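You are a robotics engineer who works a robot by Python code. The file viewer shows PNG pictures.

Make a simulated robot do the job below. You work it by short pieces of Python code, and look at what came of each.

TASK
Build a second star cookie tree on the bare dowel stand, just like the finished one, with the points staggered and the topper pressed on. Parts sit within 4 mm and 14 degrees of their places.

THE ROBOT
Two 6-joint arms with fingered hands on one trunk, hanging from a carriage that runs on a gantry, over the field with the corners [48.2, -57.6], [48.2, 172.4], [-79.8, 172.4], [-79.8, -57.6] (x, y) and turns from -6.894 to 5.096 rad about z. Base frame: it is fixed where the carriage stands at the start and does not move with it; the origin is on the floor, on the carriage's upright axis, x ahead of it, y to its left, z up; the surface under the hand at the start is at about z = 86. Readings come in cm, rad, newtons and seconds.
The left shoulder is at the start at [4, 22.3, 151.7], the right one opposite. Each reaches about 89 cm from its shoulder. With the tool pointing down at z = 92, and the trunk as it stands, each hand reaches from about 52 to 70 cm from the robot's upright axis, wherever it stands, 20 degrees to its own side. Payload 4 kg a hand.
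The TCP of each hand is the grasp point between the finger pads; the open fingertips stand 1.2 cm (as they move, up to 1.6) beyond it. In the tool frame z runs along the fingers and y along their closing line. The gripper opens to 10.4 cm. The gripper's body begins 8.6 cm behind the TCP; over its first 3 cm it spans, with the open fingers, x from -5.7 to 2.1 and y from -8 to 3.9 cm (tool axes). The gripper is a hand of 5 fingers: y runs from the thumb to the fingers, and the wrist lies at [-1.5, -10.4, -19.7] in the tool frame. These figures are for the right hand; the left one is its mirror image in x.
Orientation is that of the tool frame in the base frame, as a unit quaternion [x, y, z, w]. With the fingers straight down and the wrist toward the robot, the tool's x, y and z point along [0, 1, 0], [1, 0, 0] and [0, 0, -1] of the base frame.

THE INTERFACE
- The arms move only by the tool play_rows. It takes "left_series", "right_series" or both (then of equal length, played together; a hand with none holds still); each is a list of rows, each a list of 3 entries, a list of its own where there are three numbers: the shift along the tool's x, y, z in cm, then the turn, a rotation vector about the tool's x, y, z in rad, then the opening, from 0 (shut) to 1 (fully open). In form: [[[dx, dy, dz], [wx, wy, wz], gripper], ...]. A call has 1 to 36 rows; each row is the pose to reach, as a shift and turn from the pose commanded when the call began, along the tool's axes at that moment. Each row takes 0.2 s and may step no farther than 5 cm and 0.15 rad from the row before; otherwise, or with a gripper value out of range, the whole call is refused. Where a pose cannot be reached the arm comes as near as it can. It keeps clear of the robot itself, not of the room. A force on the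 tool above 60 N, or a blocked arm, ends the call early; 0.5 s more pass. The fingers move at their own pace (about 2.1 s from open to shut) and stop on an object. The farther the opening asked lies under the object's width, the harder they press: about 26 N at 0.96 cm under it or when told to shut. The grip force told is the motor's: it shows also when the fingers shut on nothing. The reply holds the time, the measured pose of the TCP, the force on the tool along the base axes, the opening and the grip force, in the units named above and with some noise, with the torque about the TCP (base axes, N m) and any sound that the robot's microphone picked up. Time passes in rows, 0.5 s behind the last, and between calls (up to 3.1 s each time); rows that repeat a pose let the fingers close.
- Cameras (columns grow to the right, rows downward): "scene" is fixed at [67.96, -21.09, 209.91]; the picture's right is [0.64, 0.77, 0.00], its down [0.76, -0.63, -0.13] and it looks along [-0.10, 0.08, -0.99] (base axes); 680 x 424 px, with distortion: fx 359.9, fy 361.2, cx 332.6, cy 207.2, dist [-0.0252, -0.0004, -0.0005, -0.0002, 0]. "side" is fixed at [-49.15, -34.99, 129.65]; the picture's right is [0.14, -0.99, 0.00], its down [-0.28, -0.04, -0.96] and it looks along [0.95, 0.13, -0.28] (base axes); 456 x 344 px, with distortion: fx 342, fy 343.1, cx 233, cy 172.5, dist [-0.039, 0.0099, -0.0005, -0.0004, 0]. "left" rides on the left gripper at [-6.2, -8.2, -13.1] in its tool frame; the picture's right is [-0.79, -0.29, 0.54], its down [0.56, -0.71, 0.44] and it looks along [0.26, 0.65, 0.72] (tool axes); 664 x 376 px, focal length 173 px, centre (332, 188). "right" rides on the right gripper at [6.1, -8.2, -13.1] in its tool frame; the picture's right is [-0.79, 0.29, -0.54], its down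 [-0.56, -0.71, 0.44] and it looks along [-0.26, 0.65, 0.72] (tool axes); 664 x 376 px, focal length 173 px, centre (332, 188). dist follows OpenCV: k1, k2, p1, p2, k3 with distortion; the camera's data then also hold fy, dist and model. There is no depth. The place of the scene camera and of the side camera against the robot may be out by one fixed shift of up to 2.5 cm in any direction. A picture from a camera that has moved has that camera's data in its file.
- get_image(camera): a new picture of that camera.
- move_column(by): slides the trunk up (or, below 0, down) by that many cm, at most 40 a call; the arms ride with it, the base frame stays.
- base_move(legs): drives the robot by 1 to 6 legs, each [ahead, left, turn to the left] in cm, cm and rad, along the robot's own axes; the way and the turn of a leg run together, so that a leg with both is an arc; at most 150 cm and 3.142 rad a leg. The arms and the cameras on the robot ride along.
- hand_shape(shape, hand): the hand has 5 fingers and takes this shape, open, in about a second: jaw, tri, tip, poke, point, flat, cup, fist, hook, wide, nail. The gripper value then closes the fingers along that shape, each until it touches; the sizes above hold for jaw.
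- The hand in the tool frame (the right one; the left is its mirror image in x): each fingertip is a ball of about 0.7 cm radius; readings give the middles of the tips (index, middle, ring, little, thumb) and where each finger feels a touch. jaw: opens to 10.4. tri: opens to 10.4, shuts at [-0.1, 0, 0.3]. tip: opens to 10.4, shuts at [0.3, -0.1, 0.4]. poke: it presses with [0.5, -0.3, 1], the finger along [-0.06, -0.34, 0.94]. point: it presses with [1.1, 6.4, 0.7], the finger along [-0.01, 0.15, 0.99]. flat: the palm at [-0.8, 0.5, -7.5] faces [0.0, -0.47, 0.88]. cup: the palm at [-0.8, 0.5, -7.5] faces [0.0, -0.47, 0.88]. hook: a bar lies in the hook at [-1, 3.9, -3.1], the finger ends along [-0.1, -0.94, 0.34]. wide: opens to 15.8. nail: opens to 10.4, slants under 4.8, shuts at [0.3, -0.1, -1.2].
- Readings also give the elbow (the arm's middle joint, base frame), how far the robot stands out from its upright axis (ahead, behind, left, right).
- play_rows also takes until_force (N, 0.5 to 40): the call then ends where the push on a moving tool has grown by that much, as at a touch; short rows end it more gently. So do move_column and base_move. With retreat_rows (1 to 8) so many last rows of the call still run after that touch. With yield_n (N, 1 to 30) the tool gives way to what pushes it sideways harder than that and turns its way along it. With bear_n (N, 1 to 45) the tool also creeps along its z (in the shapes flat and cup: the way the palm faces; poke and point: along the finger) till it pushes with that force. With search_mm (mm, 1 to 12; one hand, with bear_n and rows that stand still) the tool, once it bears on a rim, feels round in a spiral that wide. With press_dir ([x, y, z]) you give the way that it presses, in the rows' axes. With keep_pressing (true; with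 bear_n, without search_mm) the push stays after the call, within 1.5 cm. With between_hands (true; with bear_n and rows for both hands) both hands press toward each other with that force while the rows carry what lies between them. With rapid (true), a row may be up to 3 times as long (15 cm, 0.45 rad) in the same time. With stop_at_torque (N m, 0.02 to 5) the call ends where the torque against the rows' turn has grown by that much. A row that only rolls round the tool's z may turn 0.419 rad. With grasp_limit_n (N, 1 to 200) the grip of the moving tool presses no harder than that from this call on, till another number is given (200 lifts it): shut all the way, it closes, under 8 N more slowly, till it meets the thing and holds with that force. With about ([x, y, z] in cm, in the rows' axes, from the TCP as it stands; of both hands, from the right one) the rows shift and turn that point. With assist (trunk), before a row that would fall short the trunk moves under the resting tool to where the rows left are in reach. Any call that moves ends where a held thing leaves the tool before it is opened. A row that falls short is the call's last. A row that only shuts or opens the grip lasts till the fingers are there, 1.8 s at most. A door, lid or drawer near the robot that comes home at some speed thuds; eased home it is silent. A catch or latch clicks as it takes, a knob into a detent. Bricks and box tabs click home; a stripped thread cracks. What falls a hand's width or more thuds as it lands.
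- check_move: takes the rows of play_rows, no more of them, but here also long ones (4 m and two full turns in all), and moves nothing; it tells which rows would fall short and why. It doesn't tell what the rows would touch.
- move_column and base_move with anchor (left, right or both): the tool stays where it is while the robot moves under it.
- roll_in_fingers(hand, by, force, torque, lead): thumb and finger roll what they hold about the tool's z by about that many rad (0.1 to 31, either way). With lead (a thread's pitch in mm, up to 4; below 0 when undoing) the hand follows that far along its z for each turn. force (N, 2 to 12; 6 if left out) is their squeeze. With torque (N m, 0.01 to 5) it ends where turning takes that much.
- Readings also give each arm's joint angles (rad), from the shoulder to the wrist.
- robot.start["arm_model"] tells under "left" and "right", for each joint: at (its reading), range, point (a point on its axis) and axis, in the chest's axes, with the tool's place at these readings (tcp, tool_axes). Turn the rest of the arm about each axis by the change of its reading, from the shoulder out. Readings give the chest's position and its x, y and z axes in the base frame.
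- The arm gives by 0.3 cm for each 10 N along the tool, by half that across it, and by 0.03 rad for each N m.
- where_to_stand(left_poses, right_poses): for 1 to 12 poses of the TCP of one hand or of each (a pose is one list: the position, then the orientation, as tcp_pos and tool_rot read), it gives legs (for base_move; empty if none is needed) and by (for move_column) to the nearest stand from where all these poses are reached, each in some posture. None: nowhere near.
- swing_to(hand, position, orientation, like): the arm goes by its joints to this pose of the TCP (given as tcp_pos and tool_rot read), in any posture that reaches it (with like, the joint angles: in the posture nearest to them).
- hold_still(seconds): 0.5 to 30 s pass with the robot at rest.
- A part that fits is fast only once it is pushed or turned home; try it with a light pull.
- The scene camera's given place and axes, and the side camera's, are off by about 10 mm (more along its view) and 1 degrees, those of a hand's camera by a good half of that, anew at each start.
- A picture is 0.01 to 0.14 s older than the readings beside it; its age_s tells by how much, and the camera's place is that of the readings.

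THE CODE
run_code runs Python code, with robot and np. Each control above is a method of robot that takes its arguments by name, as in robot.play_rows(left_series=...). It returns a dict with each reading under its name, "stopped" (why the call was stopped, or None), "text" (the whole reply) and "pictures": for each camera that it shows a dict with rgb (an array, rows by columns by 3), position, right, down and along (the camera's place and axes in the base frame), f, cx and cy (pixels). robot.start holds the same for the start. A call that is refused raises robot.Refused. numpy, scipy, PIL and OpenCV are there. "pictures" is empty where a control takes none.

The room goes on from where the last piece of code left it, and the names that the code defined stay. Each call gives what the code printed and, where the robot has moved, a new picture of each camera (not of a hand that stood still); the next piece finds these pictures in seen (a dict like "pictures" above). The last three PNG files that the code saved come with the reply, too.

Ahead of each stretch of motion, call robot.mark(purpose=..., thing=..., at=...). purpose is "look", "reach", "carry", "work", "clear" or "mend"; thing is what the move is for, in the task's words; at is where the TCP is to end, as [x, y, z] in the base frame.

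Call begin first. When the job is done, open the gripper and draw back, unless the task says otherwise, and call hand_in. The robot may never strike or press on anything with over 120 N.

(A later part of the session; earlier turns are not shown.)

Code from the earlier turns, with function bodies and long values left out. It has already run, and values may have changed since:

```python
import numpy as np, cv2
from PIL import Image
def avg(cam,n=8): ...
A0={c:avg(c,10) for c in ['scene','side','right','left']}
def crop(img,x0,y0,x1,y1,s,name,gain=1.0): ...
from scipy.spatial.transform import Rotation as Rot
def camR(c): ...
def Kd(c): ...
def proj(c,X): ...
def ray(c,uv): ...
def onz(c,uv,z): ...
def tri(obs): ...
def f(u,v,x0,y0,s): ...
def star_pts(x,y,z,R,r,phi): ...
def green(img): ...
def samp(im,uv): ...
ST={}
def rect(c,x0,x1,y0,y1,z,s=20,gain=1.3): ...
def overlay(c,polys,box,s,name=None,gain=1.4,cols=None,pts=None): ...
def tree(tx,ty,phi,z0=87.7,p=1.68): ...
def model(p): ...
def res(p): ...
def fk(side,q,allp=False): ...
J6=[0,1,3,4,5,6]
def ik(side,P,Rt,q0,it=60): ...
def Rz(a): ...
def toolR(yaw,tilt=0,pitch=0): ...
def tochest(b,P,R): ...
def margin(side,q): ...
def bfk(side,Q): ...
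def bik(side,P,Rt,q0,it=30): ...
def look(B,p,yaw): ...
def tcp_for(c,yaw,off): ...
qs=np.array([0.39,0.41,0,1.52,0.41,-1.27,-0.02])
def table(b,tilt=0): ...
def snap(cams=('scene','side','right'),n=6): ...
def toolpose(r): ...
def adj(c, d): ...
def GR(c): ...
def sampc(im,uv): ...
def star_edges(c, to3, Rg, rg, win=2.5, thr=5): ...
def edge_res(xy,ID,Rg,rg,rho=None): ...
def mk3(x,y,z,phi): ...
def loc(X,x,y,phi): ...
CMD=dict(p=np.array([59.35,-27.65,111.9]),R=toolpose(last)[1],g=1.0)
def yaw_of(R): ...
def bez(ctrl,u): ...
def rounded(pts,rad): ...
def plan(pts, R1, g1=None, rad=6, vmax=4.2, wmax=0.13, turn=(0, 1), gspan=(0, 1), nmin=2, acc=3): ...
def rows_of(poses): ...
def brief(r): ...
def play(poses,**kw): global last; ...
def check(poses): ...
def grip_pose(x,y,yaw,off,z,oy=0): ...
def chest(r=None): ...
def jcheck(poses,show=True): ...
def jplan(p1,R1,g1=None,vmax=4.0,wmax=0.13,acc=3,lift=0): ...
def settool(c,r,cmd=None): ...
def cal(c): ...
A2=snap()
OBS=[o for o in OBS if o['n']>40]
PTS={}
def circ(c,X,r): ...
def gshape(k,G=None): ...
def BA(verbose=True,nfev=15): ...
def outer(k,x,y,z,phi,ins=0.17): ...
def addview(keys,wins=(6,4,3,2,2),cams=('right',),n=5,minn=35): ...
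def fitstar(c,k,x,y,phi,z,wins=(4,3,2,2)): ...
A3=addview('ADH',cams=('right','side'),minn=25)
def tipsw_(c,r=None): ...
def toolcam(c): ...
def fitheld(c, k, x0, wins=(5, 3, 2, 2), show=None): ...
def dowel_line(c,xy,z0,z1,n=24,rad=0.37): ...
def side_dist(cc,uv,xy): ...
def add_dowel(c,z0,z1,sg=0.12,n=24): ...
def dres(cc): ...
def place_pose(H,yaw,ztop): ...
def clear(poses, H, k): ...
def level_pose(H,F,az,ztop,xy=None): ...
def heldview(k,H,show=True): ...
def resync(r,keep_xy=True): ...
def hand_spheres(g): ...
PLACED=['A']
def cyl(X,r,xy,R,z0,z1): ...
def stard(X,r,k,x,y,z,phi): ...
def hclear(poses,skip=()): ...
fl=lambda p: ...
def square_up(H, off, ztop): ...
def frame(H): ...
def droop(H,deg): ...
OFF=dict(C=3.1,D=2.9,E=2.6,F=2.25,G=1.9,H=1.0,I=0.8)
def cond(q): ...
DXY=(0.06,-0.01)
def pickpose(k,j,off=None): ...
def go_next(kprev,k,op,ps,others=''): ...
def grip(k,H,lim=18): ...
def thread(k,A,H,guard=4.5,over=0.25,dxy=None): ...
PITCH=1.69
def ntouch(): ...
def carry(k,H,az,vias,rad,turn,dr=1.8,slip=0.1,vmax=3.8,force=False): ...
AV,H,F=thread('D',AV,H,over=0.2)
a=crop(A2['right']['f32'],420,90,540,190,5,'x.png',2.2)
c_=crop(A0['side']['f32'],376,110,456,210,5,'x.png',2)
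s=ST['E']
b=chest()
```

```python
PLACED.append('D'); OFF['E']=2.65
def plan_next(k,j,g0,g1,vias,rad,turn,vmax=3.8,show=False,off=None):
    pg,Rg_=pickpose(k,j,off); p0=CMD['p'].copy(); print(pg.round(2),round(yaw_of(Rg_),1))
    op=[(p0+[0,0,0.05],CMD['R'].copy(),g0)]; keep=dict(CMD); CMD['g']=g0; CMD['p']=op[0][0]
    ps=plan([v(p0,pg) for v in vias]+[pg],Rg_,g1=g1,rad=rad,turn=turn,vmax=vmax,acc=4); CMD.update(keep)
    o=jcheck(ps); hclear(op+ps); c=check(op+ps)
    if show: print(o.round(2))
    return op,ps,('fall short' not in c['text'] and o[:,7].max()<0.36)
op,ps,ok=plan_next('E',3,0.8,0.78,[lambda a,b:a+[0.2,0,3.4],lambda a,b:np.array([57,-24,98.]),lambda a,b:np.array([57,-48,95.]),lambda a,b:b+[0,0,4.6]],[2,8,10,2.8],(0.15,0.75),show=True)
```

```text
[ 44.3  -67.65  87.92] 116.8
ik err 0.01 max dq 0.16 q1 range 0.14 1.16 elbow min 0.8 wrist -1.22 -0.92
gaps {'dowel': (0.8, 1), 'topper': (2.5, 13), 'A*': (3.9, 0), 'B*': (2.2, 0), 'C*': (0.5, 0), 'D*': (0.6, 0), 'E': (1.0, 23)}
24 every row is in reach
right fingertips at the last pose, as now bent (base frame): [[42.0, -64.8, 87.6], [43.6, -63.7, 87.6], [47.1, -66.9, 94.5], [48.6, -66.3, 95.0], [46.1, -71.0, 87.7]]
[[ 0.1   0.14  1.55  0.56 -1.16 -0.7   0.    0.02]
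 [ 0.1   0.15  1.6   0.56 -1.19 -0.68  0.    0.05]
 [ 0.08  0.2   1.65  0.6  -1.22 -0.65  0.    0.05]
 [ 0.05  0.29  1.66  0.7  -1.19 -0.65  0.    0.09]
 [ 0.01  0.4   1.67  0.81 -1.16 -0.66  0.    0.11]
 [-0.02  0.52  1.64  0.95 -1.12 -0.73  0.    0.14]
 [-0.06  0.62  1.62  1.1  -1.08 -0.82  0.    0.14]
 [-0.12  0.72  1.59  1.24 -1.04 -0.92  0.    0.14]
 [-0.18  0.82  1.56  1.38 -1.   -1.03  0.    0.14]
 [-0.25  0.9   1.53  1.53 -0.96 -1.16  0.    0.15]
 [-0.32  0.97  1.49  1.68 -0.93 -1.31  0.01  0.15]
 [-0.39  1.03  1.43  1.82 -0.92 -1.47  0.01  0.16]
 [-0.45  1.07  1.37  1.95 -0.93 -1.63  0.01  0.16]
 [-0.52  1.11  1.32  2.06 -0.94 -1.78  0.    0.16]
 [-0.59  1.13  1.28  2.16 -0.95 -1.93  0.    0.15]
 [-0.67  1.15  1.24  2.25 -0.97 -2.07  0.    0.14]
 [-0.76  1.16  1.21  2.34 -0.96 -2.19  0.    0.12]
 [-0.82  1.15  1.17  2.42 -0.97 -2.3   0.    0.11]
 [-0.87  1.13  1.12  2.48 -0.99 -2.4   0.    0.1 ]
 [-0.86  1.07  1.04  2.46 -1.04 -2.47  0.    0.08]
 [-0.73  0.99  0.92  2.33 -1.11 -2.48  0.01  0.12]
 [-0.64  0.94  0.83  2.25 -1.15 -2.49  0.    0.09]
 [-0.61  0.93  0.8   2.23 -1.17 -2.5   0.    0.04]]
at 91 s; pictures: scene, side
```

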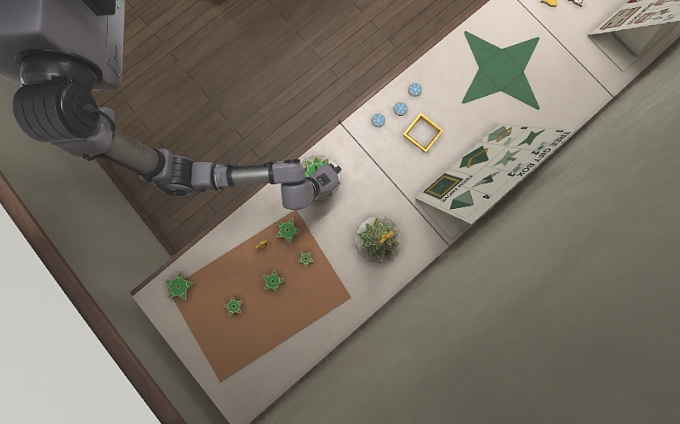

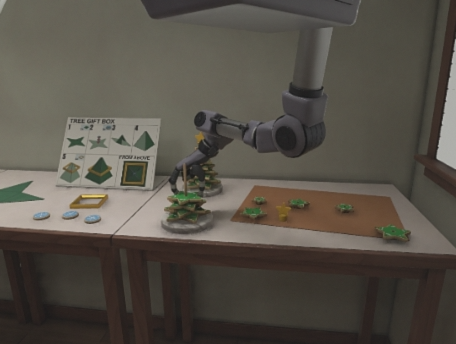

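```python
H=go_next('D','E',op,ps)
```

```text
t 92.4 stop None tcp [47.3  -8.43 94.87] cmd [47.14 -8.48 94.93] yaw 88.9 roterr [ 0.16 -0.07 -0.04] F [0.5, -0.3, 0.2] T [0.04, -0.02, -0.02] w 8.34 gf 0.1 chest [-2.76, -31.65, 151.76]
    right_fingertips: [[1.04, 4.81, 0.34], [-1.03, 4.93, 0.4], [-2.61, -0.71, -5.64], [-4.21, -1.03, -6.23], [-0.03, -4.94, 0.31]]
    right_joint angles: [0.103, 0.14, 0.0, 1.532, 0.569, -1.141, -0.714]
    right joints allow a turn about the tool's z of: [1.396, -1.745]
t 97.6 stop None tcp [ 44.32 -67.66  88.  ] cmd [ 44.3  -67.65  87.92] yaw 116.8 roterr [0.11 0.03 0.07] F [-0.4, -0.2, 0.3] T [0.01, 0.01, -0.02] w 8.15 gf 0.1 chest [-2.76, -31.65, 151.76]
    right_fingertips: [[0.95, 4.7, 0.46], [-1.0, 4.79, 0.4], [-2.61, -0.71, -5.64], [-4.21, -1.03, -6.23], [0.01, -4.9, 0.26]]
    right_joint angles: [-0.607, 0.927, 0.0, 0.791, 2.229, -1.176, -2.501]
    right joints allow a turn about the tool's z of: [0.698, -1.396]
tcp [ 44.32 -67.66  88.  ] from camera [ 44.51 -67.65  87.82] rot diff [-0.04  0.06  0.11]
E [ 42.26 -68.77] -9.1 -0.0 76 0.17
held E [ 2.42 -0.02 -0.07] tilt [ 0.4 -0.2] turn -0.1 n 76 rms 0.17 sd [0.01 0.02 0.04] [0.5 0.3 0.1]
at 98 s; pictures: scene, right, side
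```

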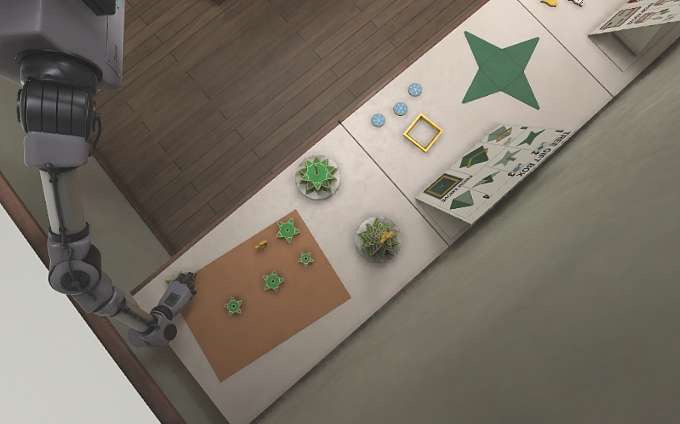

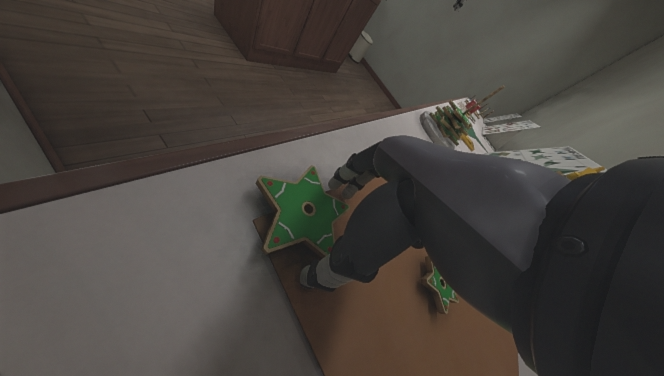

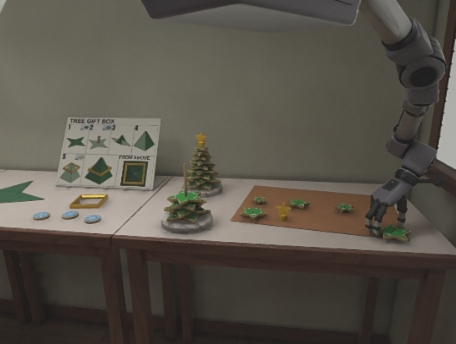

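```python
def grip(k,H,lim=16,fix=None):
    ps=[]; p=CMD['p'].copy()
    if fix is not None:
        d=np.array([H[0]-fix,H[1],0]); p=p+CMD['R']@d; H=H.copy(); H[:3]-=d; ps.append((p,CMD['R'],CMD['g']-0.06))
    r=play(ps+[(p,CMD['R'],0.0)],grasp_limit_n=lim)
    A=addview('',cams=('right',),n=3); return fitheld(A['right'],k,H)[0]
H=grip('E',H,15,fix=2.65)
if ntouch()>=3:
    AV,H,F=carry('E',H,143,[lambda a,b:a+[0,0,4.2],lambda a,b:np.array([58,-50,95.5]),lambda a,b:np.array([58,-32,101.]),lambda a,b:b+[4,-9,1.6]],[2.5,10,8,6],(0.45,0.95),dr=1.2,slip=0.05,vmax=3.7)
```

```text
t 99.3 stop None tcp [ 44.59 -67.66  87.99] cmd [ 44.51 -67.56  87.92] yaw 116.7 roterr [ 0.14 -0.08 -0.04] F [0.3, -0.5, -0.1] T [0.0, -0.02, -0.02] w 5.64 gf 14.9 chest [-2.76, -31.65, 151.76]
    right_fingertips: [[0.92, 3.3, 0.46], [-1.0, 3.53, 0.4], [-2.61, -0.71, -5.64], [-4.26, -0.84, -6.33], [0.12, -3.76, 0.37]]
    right_touch: [[0.79, 2.83, 0.4], [-1.06, 3.02, 0.41], -, -, [-0.02, -3.14, 0.34]]
    right_joint angles: [-0.593, 0.925, 0.0, 0.775, 2.22, -1.185, -2.501]
    right joints allow a turn about the tool's z of: [0.698, -1.396]
tcp [ 44.59 -67.66  87.99] from camera [ 44.71 -67.72  87.88] rot diff [ 0.01 -0.12  0.04]
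held E [ 2.68 -0.09 -0.06] tilt [0.5 0.1] turn 2.1 n 65 rms 0.14 sd [0.01 0.03 0.05] [0.5 0.4 0.1]
ik err 0.01 max dq 0.28 q1 range -0.02 1.15 elbow min 0.82 wrist -1.39 -0.78
dowel 1.1 tree 15.5 topper 3.7
gaps {'dowel': (1.9, 23)}
24 every row is in reach
right fingertips at the last pose, as now bent (base frame): [[47.8, -6.6, 107.3], [49.4, -7.5, 107.3], [48.4, -11.9, 113.2], [49.6, -13.0, 113.9], [44.5, -12.8, 107.3]]
t 104.5 stop None tcp [ 46.58  -9.78 107.72] cmd [ 46.54  -9.8  107.64] yaw 55.1 roterr [-0.12 -0.26  0.03] F [0.0, -0.3, -0.4] T [-0.01, -0.01, -0.01] w 5.21 gf 15.0 chest [-2.77, -31.65, 151.77]
    right_fingertips: [[0.8, 3.1, 0.37], [-0.97, 3.36, 0.42], [-2.71, -0.51, -6.5], [-4.3, -0.75, -7.0], [0.0, -3.62, 0.28]]
    right_touch: [[0.83, 2.74, 0.35], [-1.12, 3.05, 0.39], -, -, [-0.16, -3.07, 0.32]]
    right_joint angles: [0.012, -0.019, 0.0, 1.988, 0.024, -1.344, -0.044]
    right joints allow a turn about the tool's z of: [0.349, -1.745]
tcp [ 46.58  -9.78 107.72] from camera [ 46.65  -9.8  107.57] rot diff [-0.14 -0.    0.12]
held E [ 2.6  -0.05  0.16] tilt [ 0.6 -3.1] turn 1.8 n 84 rms 0.18 sd [0.01 0.02 0.04] [0.5 0.4 0.1]
hole top - dowel [0.19 0.01 2.52] hub bottom - dowel [ 0.24 -0.03  0.82] lean [-1.9  1.2] point az 143.3
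at 105 s; pictures: scene, right, side, b.png
```

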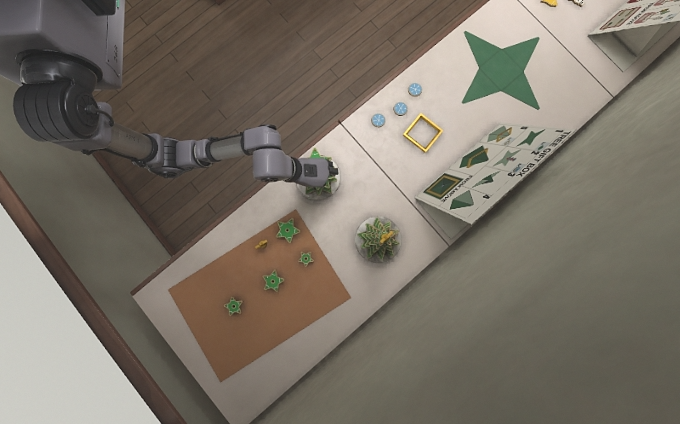

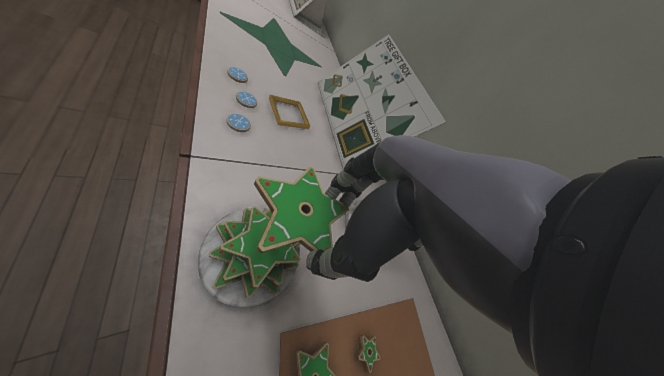

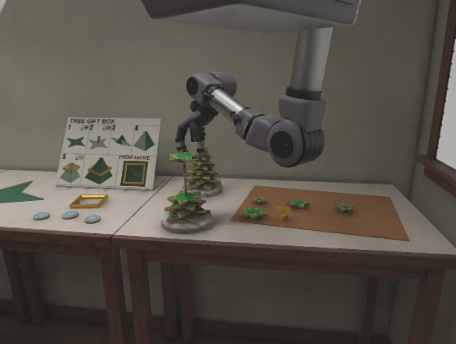

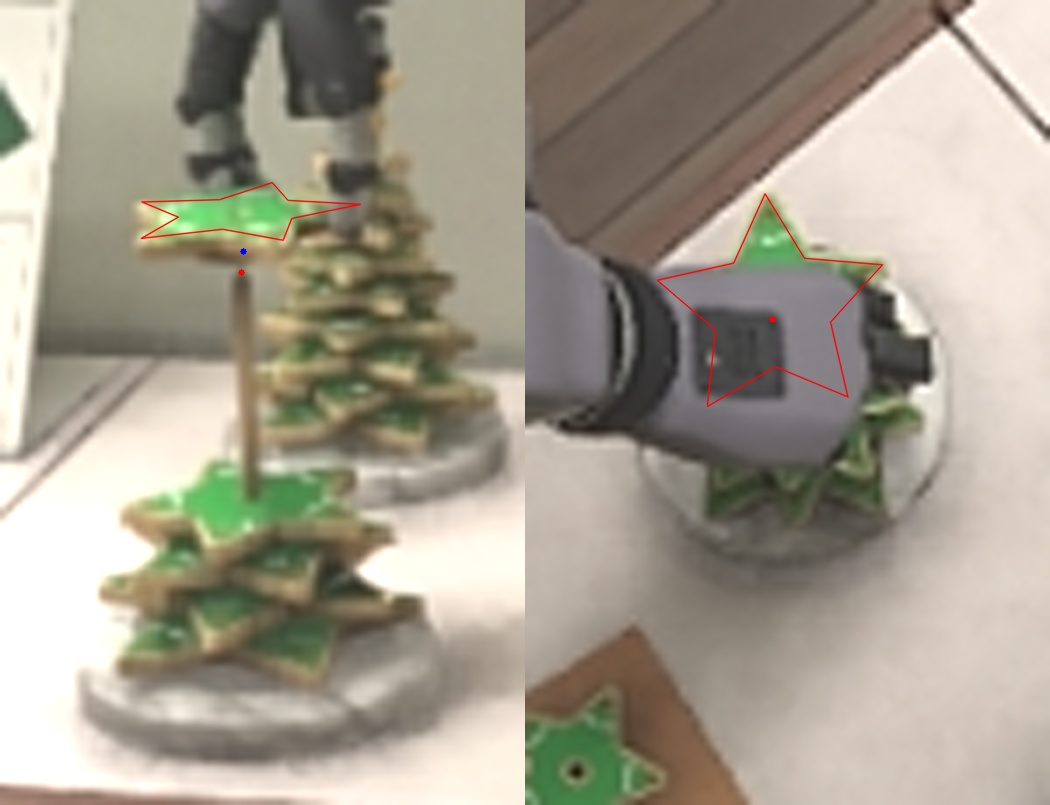

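```python
def thread(k,A,H,guard=4.5,over=0.2,dxy=None):
    dxy=DXY if dxy is None else dxy
    i='ABCDEFGHI'.index(k); c=A['right']; F=frame(H); hbt=H[:3]-1.7*F[:,2]
    up=c['tR']@F[:,2]; dR=Rot.from_rotvec(np.cross(up,[0,0,1])).as_matrix()
    Rn=dR@CMD['R']; Ra=dR@c['tR']
    err=c['tp']-CMD['p']; exp=0.35*err[:2]+0.65*np.array([0.06,-0.01])
    p=CMD['p']+(c['tR']-Ra)@hbt; p[:2]=PTS['dow'][:2]+dxy-(Ra@hbt)[:2]-exp
    D=(p+err+Ra@H[:3])[2]-(89.83+PITCH*i)+over; print('shift',(p-CMD['p']).round(2),'down',D.round(2))
    ds=[0.25,0.55,0.9,1.3]; n=max(1,int(np.ceil((D-0.8-1.3)/0.5))); n=min(n,27)
    ds+=list(np.linspace(1.3,D-0.8,n+1)[1:])+list(np.linspace(D-0.8,D,4)[1:])
    ps=[(p-[0,0,d],Rn,0.0) for d in ds]; hclear(ps,skip=k)
    r=play(ps,until_force=guard)
    if r['stopped']: resync(r)
    return heldview(k,H)
DXY=(0.09,-0.02)
AV,H,F=thread('E',AV,H)
```

```text
shift [-0.09 -0.02 -0.1 ] down 11.13
gaps {'dowel': (0.6, 25), 'B*': (3.6, 25), 'C*': (1.9, 25), 'D*': (0.2, 25)}
t 110.6 stop stopped in row 26 (right hand): the force on the tool changed by as much as was asked; the commanded pose now lies on the row's line, as far along as the tool got tcp [46.61 -9.81 96.65] cmd [46.46 -9.82 96.41] yaw 55.0 roterr [-0.01 -0.18  0.  ] F [-1.6, -1.1, 0.7] T [0.01, 0.01, 0.03] w 5.15 gf 15.2 chest [-2.76, -31.65, 151.76]
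    right_fingertips: [[0.8, 3.1, 0.37], [-0.97, 3.36, 0.42], [-2.76, -0.47, -6.64], [-4.34, -0.69, -7.05], [0.0, -3.62, 0.28]]
    right_touch: [[0.76, 2.7, 0.4], [-1.12, 2.95, 0.45], -, -, [-0.07, -3.23, 0.28]]
    right_joint angles: [-0.035, 0.009, 0.0, 1.686, 0.091, -1.0, -0.047]
    right joints allow a turn about the tool's z of: [0.873, -2.967]
    stopped in row 26 (right hand): the force on the tool changed by as much as was asked; the commanded pose now lies on the row's line, as far along as the tool got
tcp [46.61 -9.81 96.65] from camera [46.55 -9.74 96.61] rot diff [0.09 0.02 0.06]
held E [ 2.56 -0.09  0.12] tilt [ 0.8 -2.3] turn 1.6 n 79 rms 0.2 sd [0.01 0.02 0.04] [0.5 0.4 0.1]
hole top - dowel [ 0.16 -0.02 -8.35] hub bottom - dowel [ 1.300e-01 -1.000e-02 -1.004e+01] lean [ 0.9 -0.2] point az 143.4
at 111 s; pictures: scene, right, side, b.png
```

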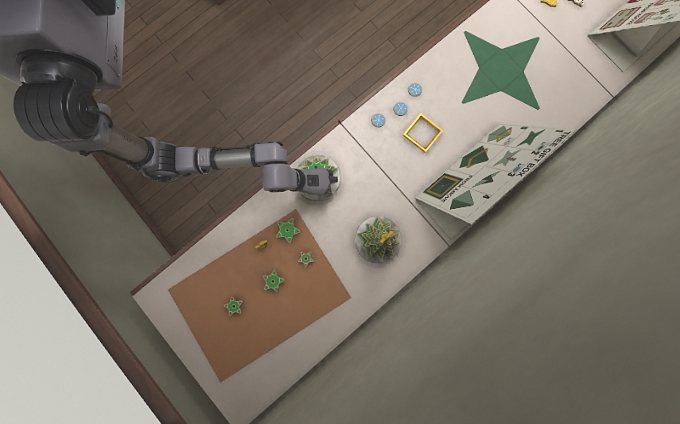

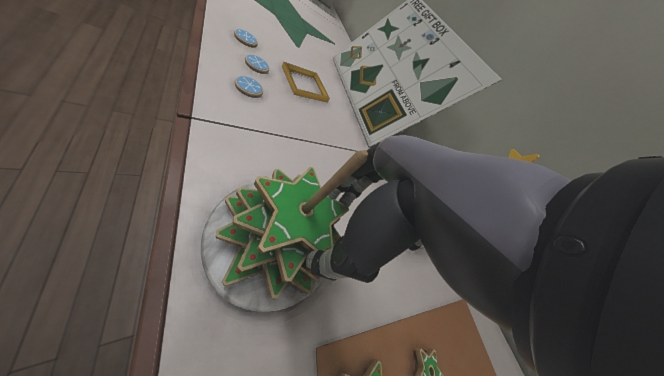

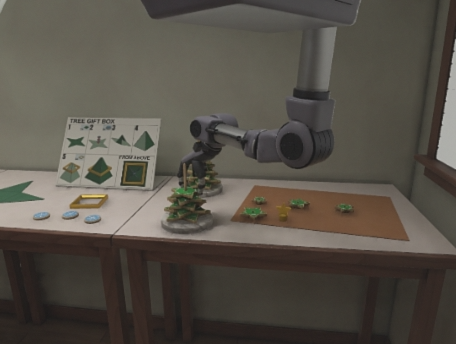

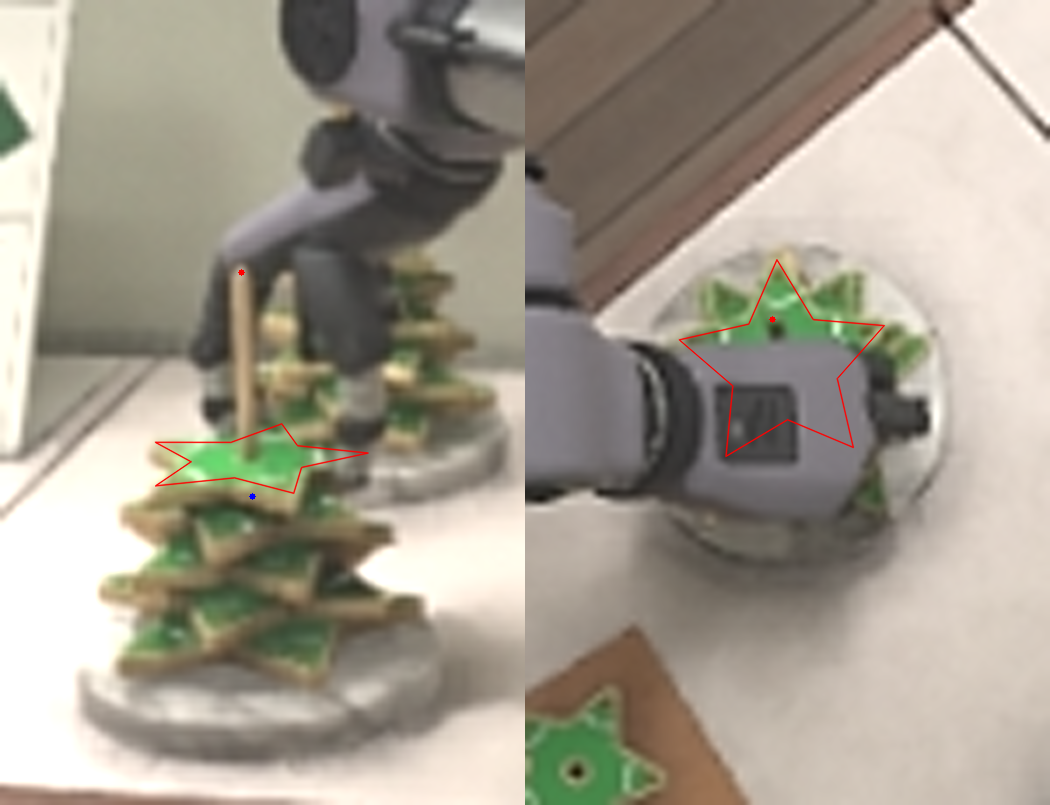

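```python
PLACED.append('E'); OFF['F']=2.2
op,ps,ok=plan_next('F',3,0.73,0.7,[lambda a,b:a+[0.3,-0.2,2.8],lambda a,b:a+[7,-9,2.5],lambda a,b:b+[0,0,6]],[1.8,6,4],(0.25,0.8),vmax=3.3)
```

```text
[ 53.64 -27.99  87.92] 98.3
ik err 0.01 max dq 0.2 q1 range 0.01 0.64 elbow min 1.33 wrist -1.08 -0.95
gaps {'dowel': (1.5, 0), 'topper': (2.5, 15), 'B*': (3.9, 0), 'C*': (2.3, 0), 'D*': (0.6, 0), 'E*': (0.6, 1), 'F': (0.9, 15)}
16 every row is in reach
right fingertips at the last pose, as now bent (base frame): [[52.5, -24.9, 87.5], [54.2, -24.5, 87.5], [56.5, -28.0, 94.5], [58.1, -28.0, 94.9], [54.3, -31.5, 87.6]]
at 111 s; pictures: scene, side
```

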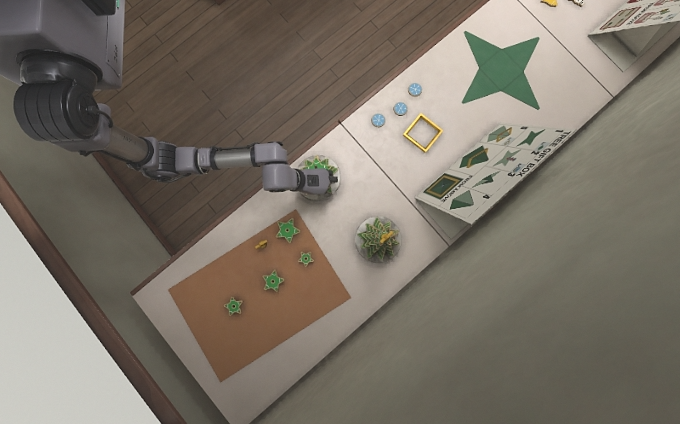

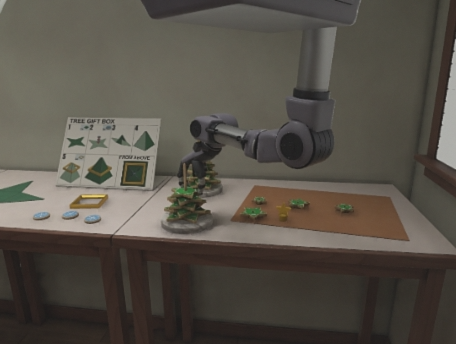

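```python
DXY=(0.07,-0.04)
H=go_next('E','F',op,ps)
```

```text
t 112.2 stop None tcp [46.6  -9.8  96.68] cmd [46.46 -9.82 96.7 ] yaw 55.0 roterr [-0.11 -0.14  0.01] F [1.4, -1.0, -0.1] T [-0.02, 0.01, 0.02] w 7.62 gf 0.1 chest [-2.76, -31.65, 151.76]
    right_fingertips: [[1.02, 4.5, 0.4], [-0.97, 4.48, 0.4], [-2.54, -0.76, -5.64], [-4.26, -1.05, -6.17], [-0.01, -4.54, 0.24]]
    right_joint angles: [-0.035, 0.007, 0.0, 1.688, 0.089, -1.002, -0.047]
    right joints allow a turn about the tool's z of: [0.873, -2.967]
t 115.5 stop None tcp [ 53.7  -27.81  87.9 ] cmd [ 53.64 -27.99  87.92] yaw 98.4 roterr [ 0.01 -0.11  0.06] F [0.4, -0.1, -0.1] T [0.0, 0.01, 0.0] w 7.34 gf 0.0 chest [-2.76, -31.65, 151.77]
    right_fingertips: [[1.03, 4.41, 0.39], [-1.0, 4.44, 0.32], [-2.54, -0.76, -5.64], [-4.26, -1.05, -6.17], [0.01, -4.49, 0.3]]
    right_joint angles: [-0.086, 0.562, 0.0, 1.323, 1.22, -0.96, -1.223]
    right joints allow a turn about the tool's z of: [4.014, -1.571]
tcp [ 53.7  -27.81  87.9 ] from camera [ 53.67 -27.91  87.7 ] rot diff [-0.03 -0.11  0.16]
F [ 51.58 -28.27] -27.6 -0.0 74 0.19
held F [ 2.14 -0.09 -0.18] tilt [0.  0.2] turn -0.1 n 73 rms 0.18 sd [0.02 0.03 0.06] [0.6 0.4 0.2]
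at 116 s; pictures: scene, right, side
```

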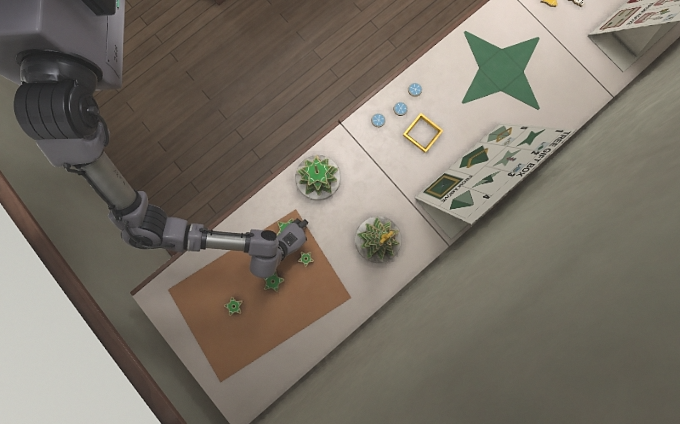

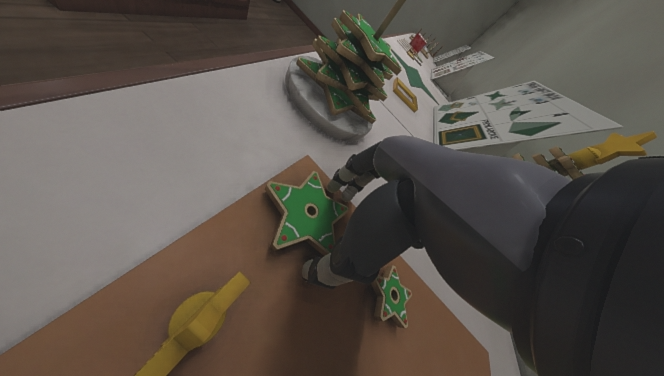

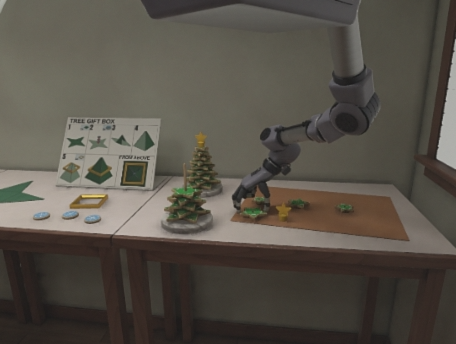

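```python
VF=OBS[-1]['c']
def grip(k,H,lim=16,fix=None,zt=-0.03):
    ps=[]; p=CMD['p'].copy()
    if fix is not None:
        d=np.array([H[0]-fix,H[1],H[2]-zt]); p=p+CMD['R']@d; H=H.copy(); H[:3]-=d; ps.append((p,CMD['R'],CMD['g']-0.05))
    r=play(ps+[(p,CMD['R'],0.0)],grasp_limit_n=lim)
    A=addview('',cams=('right',),n=3); return fitheld(A['right'],k,H)[0]
H=grip('F',H,14,fix=2.2)
if ntouch()>=3:
    AV,H,F=carry('F',H,179,[lambda a,b:a+[0,0,7],lambda a,b:b+[2.5,-9.5,1.8]],[4,5],(0.1,0.9),dr=1.5,slip=0.05,vmax=3.5)
```

```text
t 117.0 stop None tcp [ 53.84 -27.9   87.99] cmd [ 53.71 -28.07  88.07] yaw 98.4 roterr [ 0.01 -0.11  0.06] F [-0.7, -0.1, 0.0] T [0.03, -0.02, 0.01] w 4.98 gf 14.1 chest [-2.76, -31.65, 151.77]
    right_fingertips: [[0.84, 2.9, 0.38], [-0.98, 3.21, 0.39], [-2.54, -0.76, -5.64], [-4.26, -1.05, -6.17], [-0.01, -3.55, 0.32]]
    right_touch: [[0.65, 2.29, 0.38], [-1.13, 2.64, 0.45], -, -, [-0.13, -2.97, 0.27]]
    right_joint angles: [-0.087, 0.564, 0.0, 1.328, 1.22, -0.962, -1.22]
    right joints allow a turn about the tool's z of: [4.014, -1.745]
tcp [ 53.84 -27.9   87.99] from camera [ 53.72 -28.12  87.85] rot diff [ 0.05 -0.08  0.13]
held F [ 2.19 -0.25 -0.08] tilt [-0.1  0.3] turn 1.7 n 71 rms 0.17 sd [0.01 0.03 0.05] [0.6 0.4 0.2]
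ik err 0.0 max dq 0.15 q1 range 0.17 0.71 elbow min 1.35 wrist -1.51 -0.96
dowel 1.1 tree 17.1 topper 2.0
gaps {'dowel': (1.7, 13), 'topper': (3.4, 0)}
14 every row is in reach
right fingertips at the last pose, as now bent (base frame): [[45.7, -5.2, 107.2], [47.5, -4.9, 107.2], [49.3, -8.8, 113.1], [50.9, -9.0, 113.7], [46.6, -11.6, 107.3]]
t 120.1 stop None tcp [ 46.6   -8.16 107.52] cmd [ 46.48  -8.12 107.63] yaw 90.9 roterr [-0.15  0.16  0.26] F [-0.3, -0.4, 0.6] T [-0.03, 0.0, 0.0] w 4.71 gf 14.4 chest [-2.77, -31.65, 151.76]
    right_fingertips: [[0.84, 2.9, 0.38], [-0.94, 3.1, 0.44], [-2.67, -0.42, -6.5], [-4.3, -0.8, -6.98], [-0.01, -3.3, 0.32]]
    right_touch: [[0.75, 2.46, 0.36], [-1.07, 2.63, 0.37], -, -, [-0.04, -2.79, 0.32]]
    right_joint angles: [0.129, 0.175, 0.0, 1.897, 0.56, -1.487, -0.531]
    right joints allow a turn about the tool's z of: [0.873, -1.047]
tcp [ 46.6   -8.16 107.52] from camera [ 46.6   -8.08 107.43] rot diff [-0.14 -0.01  0.03]
held F [ 2.11 -0.09 -0.03] tilt [ 0.4 -1. ] turn 1.5 n 69 rms 0.18 sd [0.02 0.04 0.06] [0.7 0.5 0.2]
hole top - dowel [0.22 0.11 2.56] hub bottom - dowel [0.21 0.09 0.86] lean [0.4 0.6] point az 179.4
at 120 s; pictures: scene, right, side, b.png
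```

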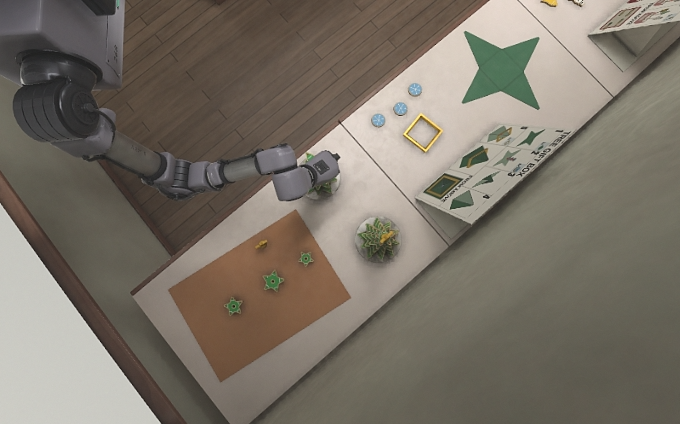

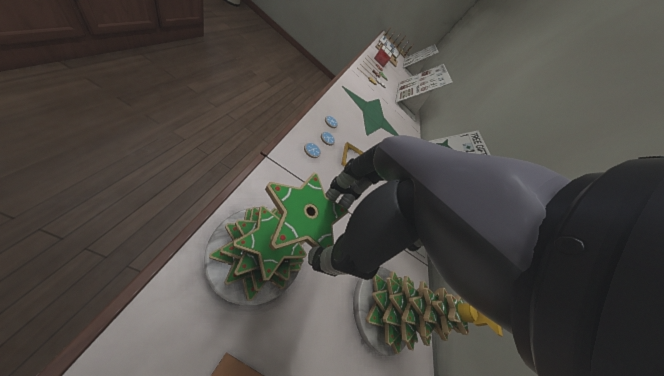

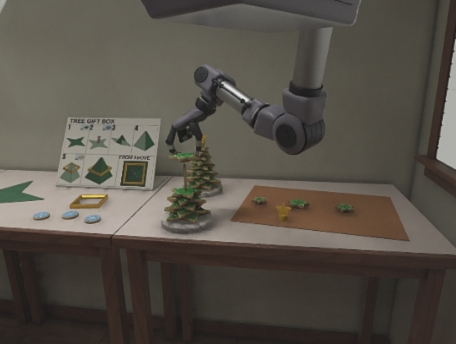

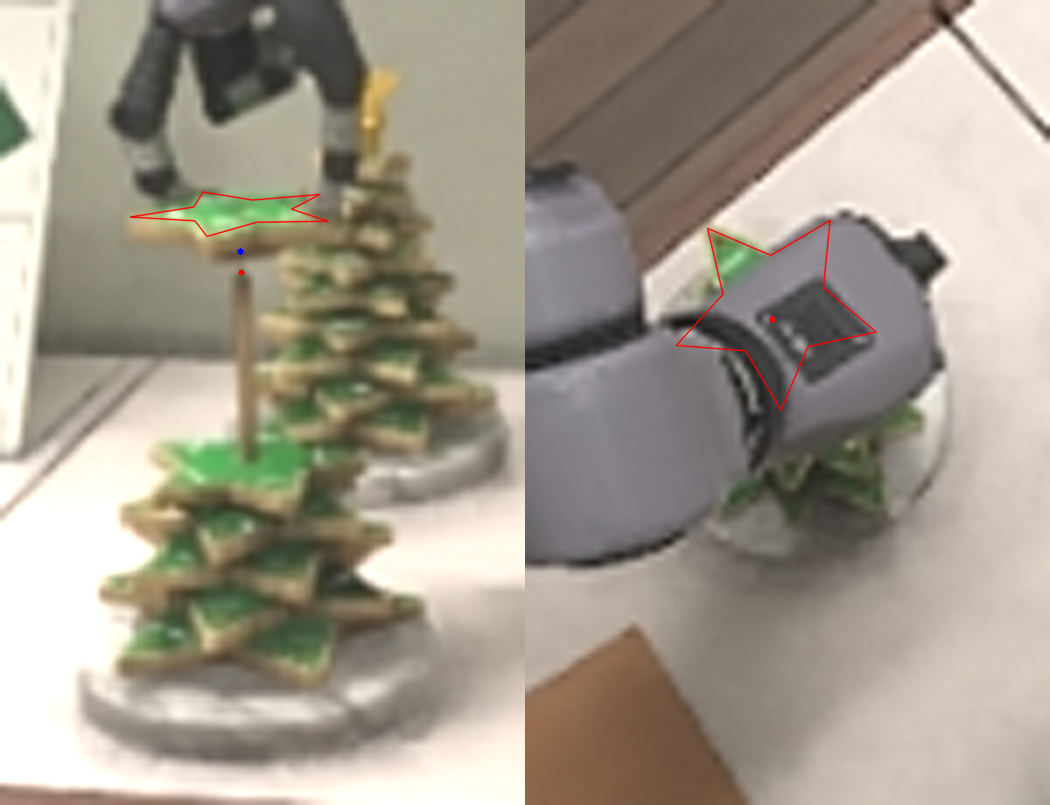

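```python
AV,H,F=thread('F',AV,H)
```

```text
shift [-0.11 -0.14  0.02] down 9.47
gaps {'dowel': (0.2, 21), 'C*': (3.7, 21), 'D*': (2.0, 21), 'E*': (0.3, 21)}
t 124.8 stop None tcp [46.52 -8.33 98.32] cmd [46.37 -8.26 98.17] yaw 90.9 roterr [0.06 0.08 0.25] F [0.3, -0.3, 3.8] T [-0.03, 0.01, 0.03] w 4.61 gf 14.3 chest [-2.75, -31.65, 151.77]
    right_fingertips: [[0.84, 2.9, 0.38], [-0.94, 3.1, 0.44], [-2.67, -0.42, -6.5], [-4.32, -0.7, -6.95], [0.01, -3.34, 0.31]]
    right_touch: [[0.9, 2.35, 0.36], [-1.1, 2.59, 0.4], -, -, [-0.02, -2.79, 0.3]]
    right_joint angles: [0.084, 0.14, 0.0, 1.662, 0.555, -1.234, -0.689]
    right joints allow a turn about the tool's z of: [1.222, -2.269]
tcp [46.52 -8.33 98.32] from camera [46.56 -8.34 98.12] rot diff [0.14 0.15 0.2 ]
held F [ 2.13 -0.05 -0.11] tilt [0.4 1.3] turn 2.6 n 71 rms 0.18 sd [0.01 0.03 0.05] [0.6 0.4 0.2]
hole top - dowel [ 0.14 -0.06 -6.63] hub bottom - dowel [ 0.08 -0.06 -8.33] lean [ 2.1 -0.1] point az 178.2
at 125 s; pictures: scene, right, side, b.png
```

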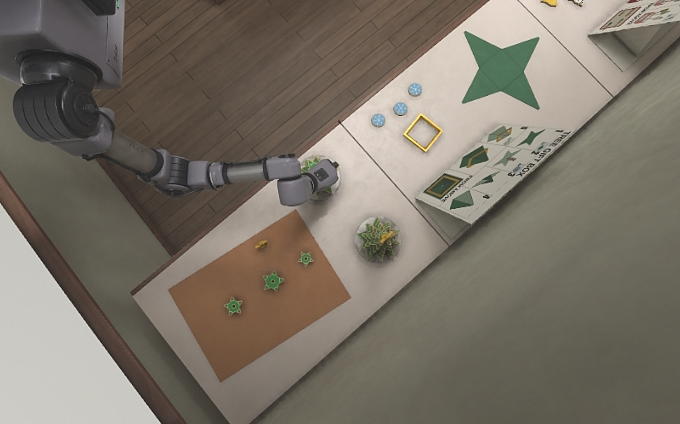

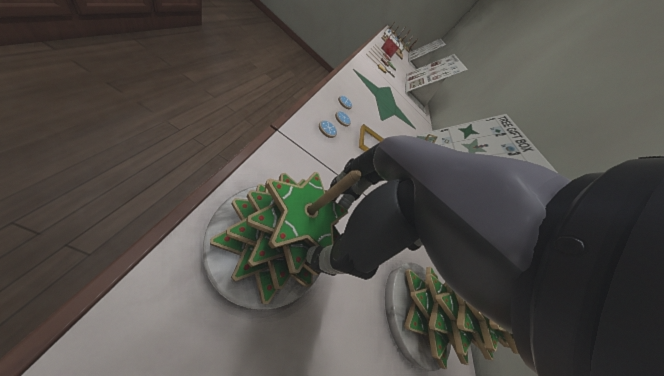

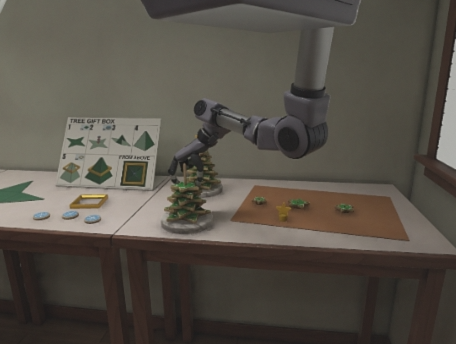

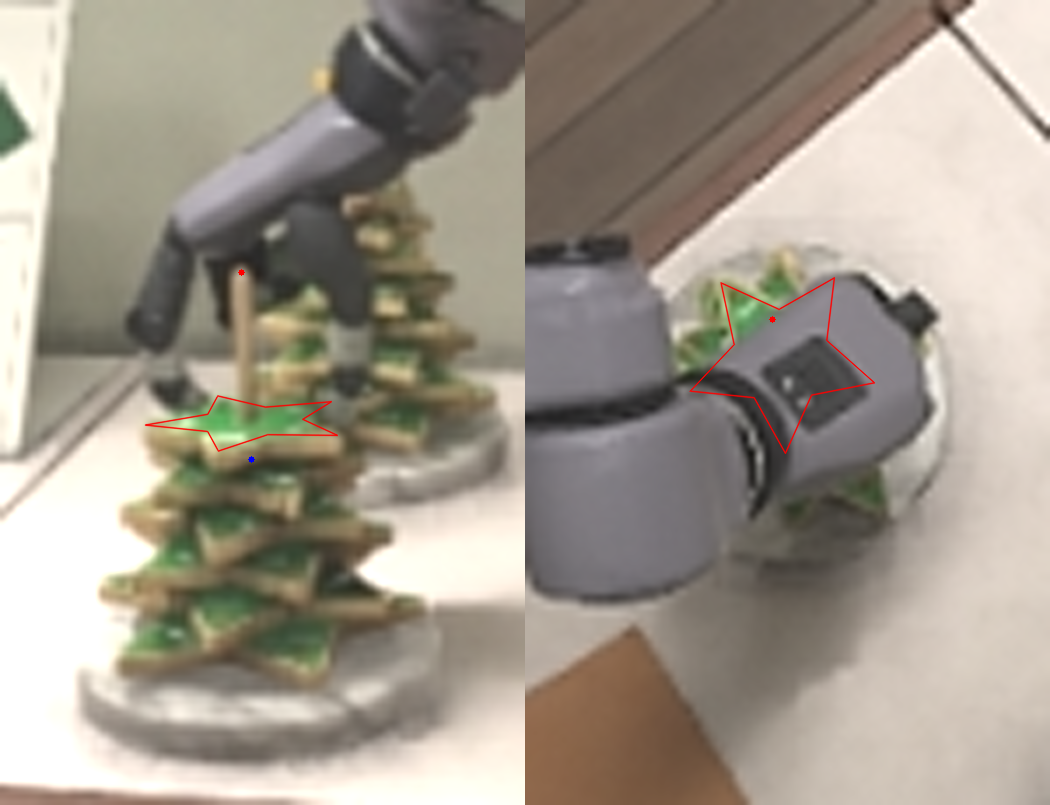

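```python
PLACED.append('F'); OFF['G']=1.82; ZG=87.97
op,ps,ok=plan_next('G',2,0.67,0.62,[lambda a,b:a+[0.3,0,2.8],lambda a,b:a+[10,-9,2.0],lambda a,b:b+[0,0,6]],[1.8,7,4],(0.3,0.85),vmax=3.6)
if ok: H=go_next('F','G',op,ps)
```

```text
[ 62.72 -44.51  87.97] 40.0
ik err 0.01 max dq 0.18 q1 range 0.14 0.84 elbow min 1.28 wrist -1.28 -0.34
gaps {'dowel': (1.7, 0), 'C*': (3.8, 0), 'D*': (2.2, 0), 'E*': (0.4, 0), 'F*': (0.7, 1), 'G': (0.6, 17)}
19 every row is in reach
right fingertips at the last pose, as now bent (base frame): [[64.6, -42.0, 87.6], [65.9, -43.3, 87.6], [64.2, -46.9, 94.5], [65.1, -48.2, 95.0], [60.3, -46.5, 87.7]]
t 126.3 stop None tcp [46.4  -8.27 98.08] cmd [46.37 -8.26 98.22] yaw 90.9 roterr [-0.05  0.08  0.25] F [-0.5, -0.1, -0.2] T [-0.01, 0.01, -0.03] w 6.96 gf 0.1 chest [-2.76, -31.65, 151.76]
    right_fingertips: [[0.86, 4.18, 0.49], [-1.03, 4.21, 0.4], [-2.62, -0.62, -5.53], [-4.17, -0.89, -6.38], [0.04, -4.37, 0.28]]
    right_joint angles: [0.082, 0.138, 0.0, 1.658, 0.555, -1.23, -0.691]
    right joints allow a turn about the tool's z of: [1.222, -2.269]
t 130.2 stop None tcp [ 62.82 -44.31  87.91] cmd [ 62.72 -44.51  87.97] yaw 40.2 roterr [-0.15 -0.06  0.22] F [-0.9, -1.3, -0.5] T [-0.01, -0.03, -0.02] w 6.53 gf 0.1 chest [-2.76, -31.64, 151.77]
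    right_fingertips: [[0.84, 4.03, 0.41], [-0.99, 3.96, 0.4], [-2.62, -0.62, -5.53], [-4.26, -0.84, -6.2], [0.02, -4.14, 0.29]]
    right_joint angles: [-0.372, 0.723, 0.0, 1.272, 0.866, -0.34, -0.051]
    right joints allow a turn about the tool's z of: [0.0, 0.0]
tcp [ 62.82 -44.31  87.91] from camera [ 62.76 -44.34  87.85] rot diff [-0.14  0.02  0.11]
G [ 61.66 -43.05] -14.3 -0.0 77 0.17
held G [ 1.7  -0.04 -0.11] tilt [-0.2  0.2] turn 0.4 n 78 rms 0.17 sd [0.02 0.04 0.06] [0.6 0.5 0.2]
at 130 s; pictures: scene, right, side
```

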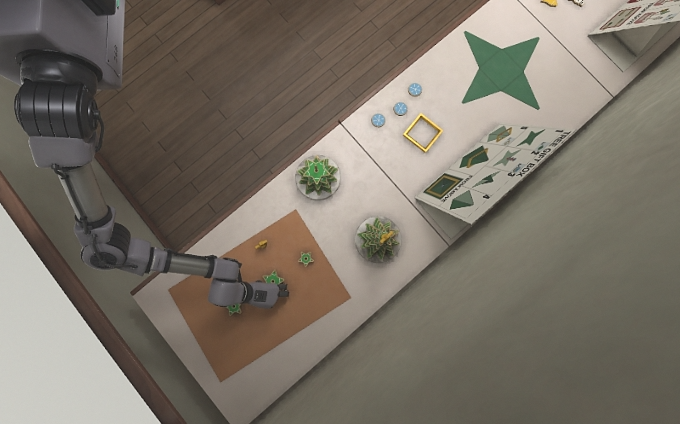

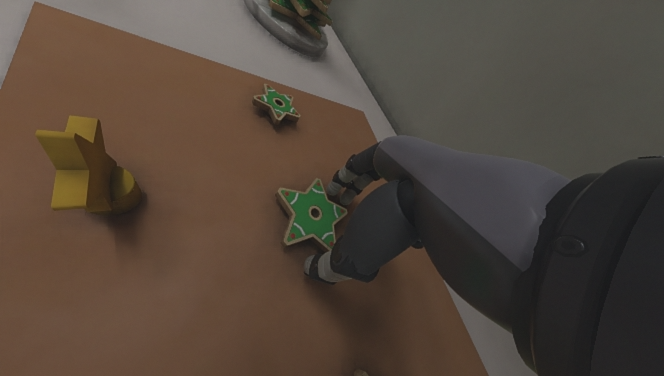

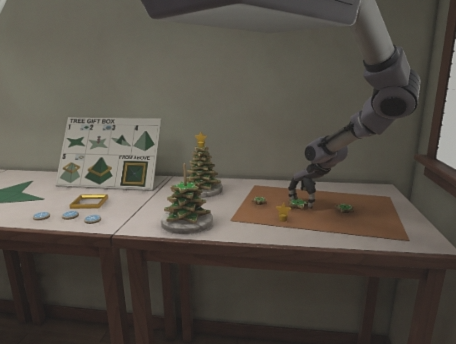

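```python
VG=OBS[-1]['c']
H=grip('G',H,13,fix=1.8,zt=0.0)
if ntouch()>=3:
    AV,H,F=carry('G',H,143,[lambda a,b:a+[0,0,6],lambda a,b:b+[4,-9,1.6]],[4,8],(0.1,0.9),dr=1.0,slip=0.05,vmax=3.7)
```

```text
t 131.9 stop None tcp [ 62.79 -44.46  87.97] cmd [ 62.75 -44.61  88.08] yaw 40.2 roterr [-0.26 -0.01  0.22] F [-0.2, -0.5, 0.0] T [0.01, -0.01, 0.03] w 4.09 gf 12.6 chest [-2.76, -31.65, 151.76]
    right_fingertips: [[0.79, 2.57, 0.42], [-1.02, 2.8, 0.31], [-2.62, -0.62, -5.53], [-4.26, -0.84, -6.2], [0.0, -3.17, 0.32]]
    right_touch: [[0.74, 2.03, 0.44], [-1.12, 2.33, 0.39], -, -, [-0.09, -2.5, 0.29]]
    right_joint angles: [-0.374, 0.726, 0.0, 1.276, 0.864, -0.342, -0.045]
    right joints allow a turn about the tool's z of: [0.0, 0.0]
tcp [ 62.79 -44.46  87.97] from camera [ 62.94 -44.5   87.99] rot diff [-0.13  0.06 -0.02]
held G [ 1.76 -0.27 -0.04] tilt [0. 0.] turn 1.4 n 77 rms 0.18 sd [0.02 0.03 0.06] [0.6 0.5 0.2]
ik err 0.01 max dq 0.19 q1 range -0.06 0.89 elbow min 1.3 wrist -1.4 -0.34
dowel 1.0 tree 16.2 topper 2.8
gaps {'dowel': (1.6, 17)}
18 every row is in reach
right fingertips at the last pose, as now bent (base frame): [[46.8, -6.6, 107.2], [48.4, -7.4, 107.2], [47.8, -11.3, 113.2], [48.9, -12.4, 113.7], [44.2, -11.7, 107.3]]
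t 135.9 stop None tcp [ 45.8   -9.19 107.63] cmd [ 45.89  -9.17 107.65] yaw 54.5 roterr [-0.17  0.17  0.06] F [0.2, -0.7, -0.2] T [0.0, 0.04, -0.01] w 3.94 gf 13.3 chest [-2.76, -31.65, 151.77]
    right_fingertips: [[0.79, 2.53, 0.42], [-0.93, 2.71, 0.39], [-2.7, -0.5, -6.47], [-4.33, -0.79, -7.06], [-0.01, -2.99, 0.27]]
    right_touch: [[0.67, 1.98, 0.41], [-1.07, 2.18, 0.4], -, -, [-0.17, -2.5, 0.31]]
    right_joint angles: [0.026, -0.056, 0.0, 1.977, -0.01, -1.361, -0.051]
    right joints allow a turn about the tool's z of: [0.349, -1.745]
tcp [ 45.8   -9.19 107.63] from camera [ 45.96  -9.12 107.53] rot diff [-0.06  0.13 -0.06]
held G [ 1.7  -0.15  0.04] tilt [ 0.6 -1. ] turn 1.9 n 72 rms 0.16 sd [0.02 0.03 0.06] [0.7 0.5 0.2]
hole top - dowel [0.14 0.07 2.58] hub bottom - dowel [0.13 0.05 0.88] lean [0.4 0.6] point az 142.6
at 136 s; pictures: scene, right, side, b.png
```

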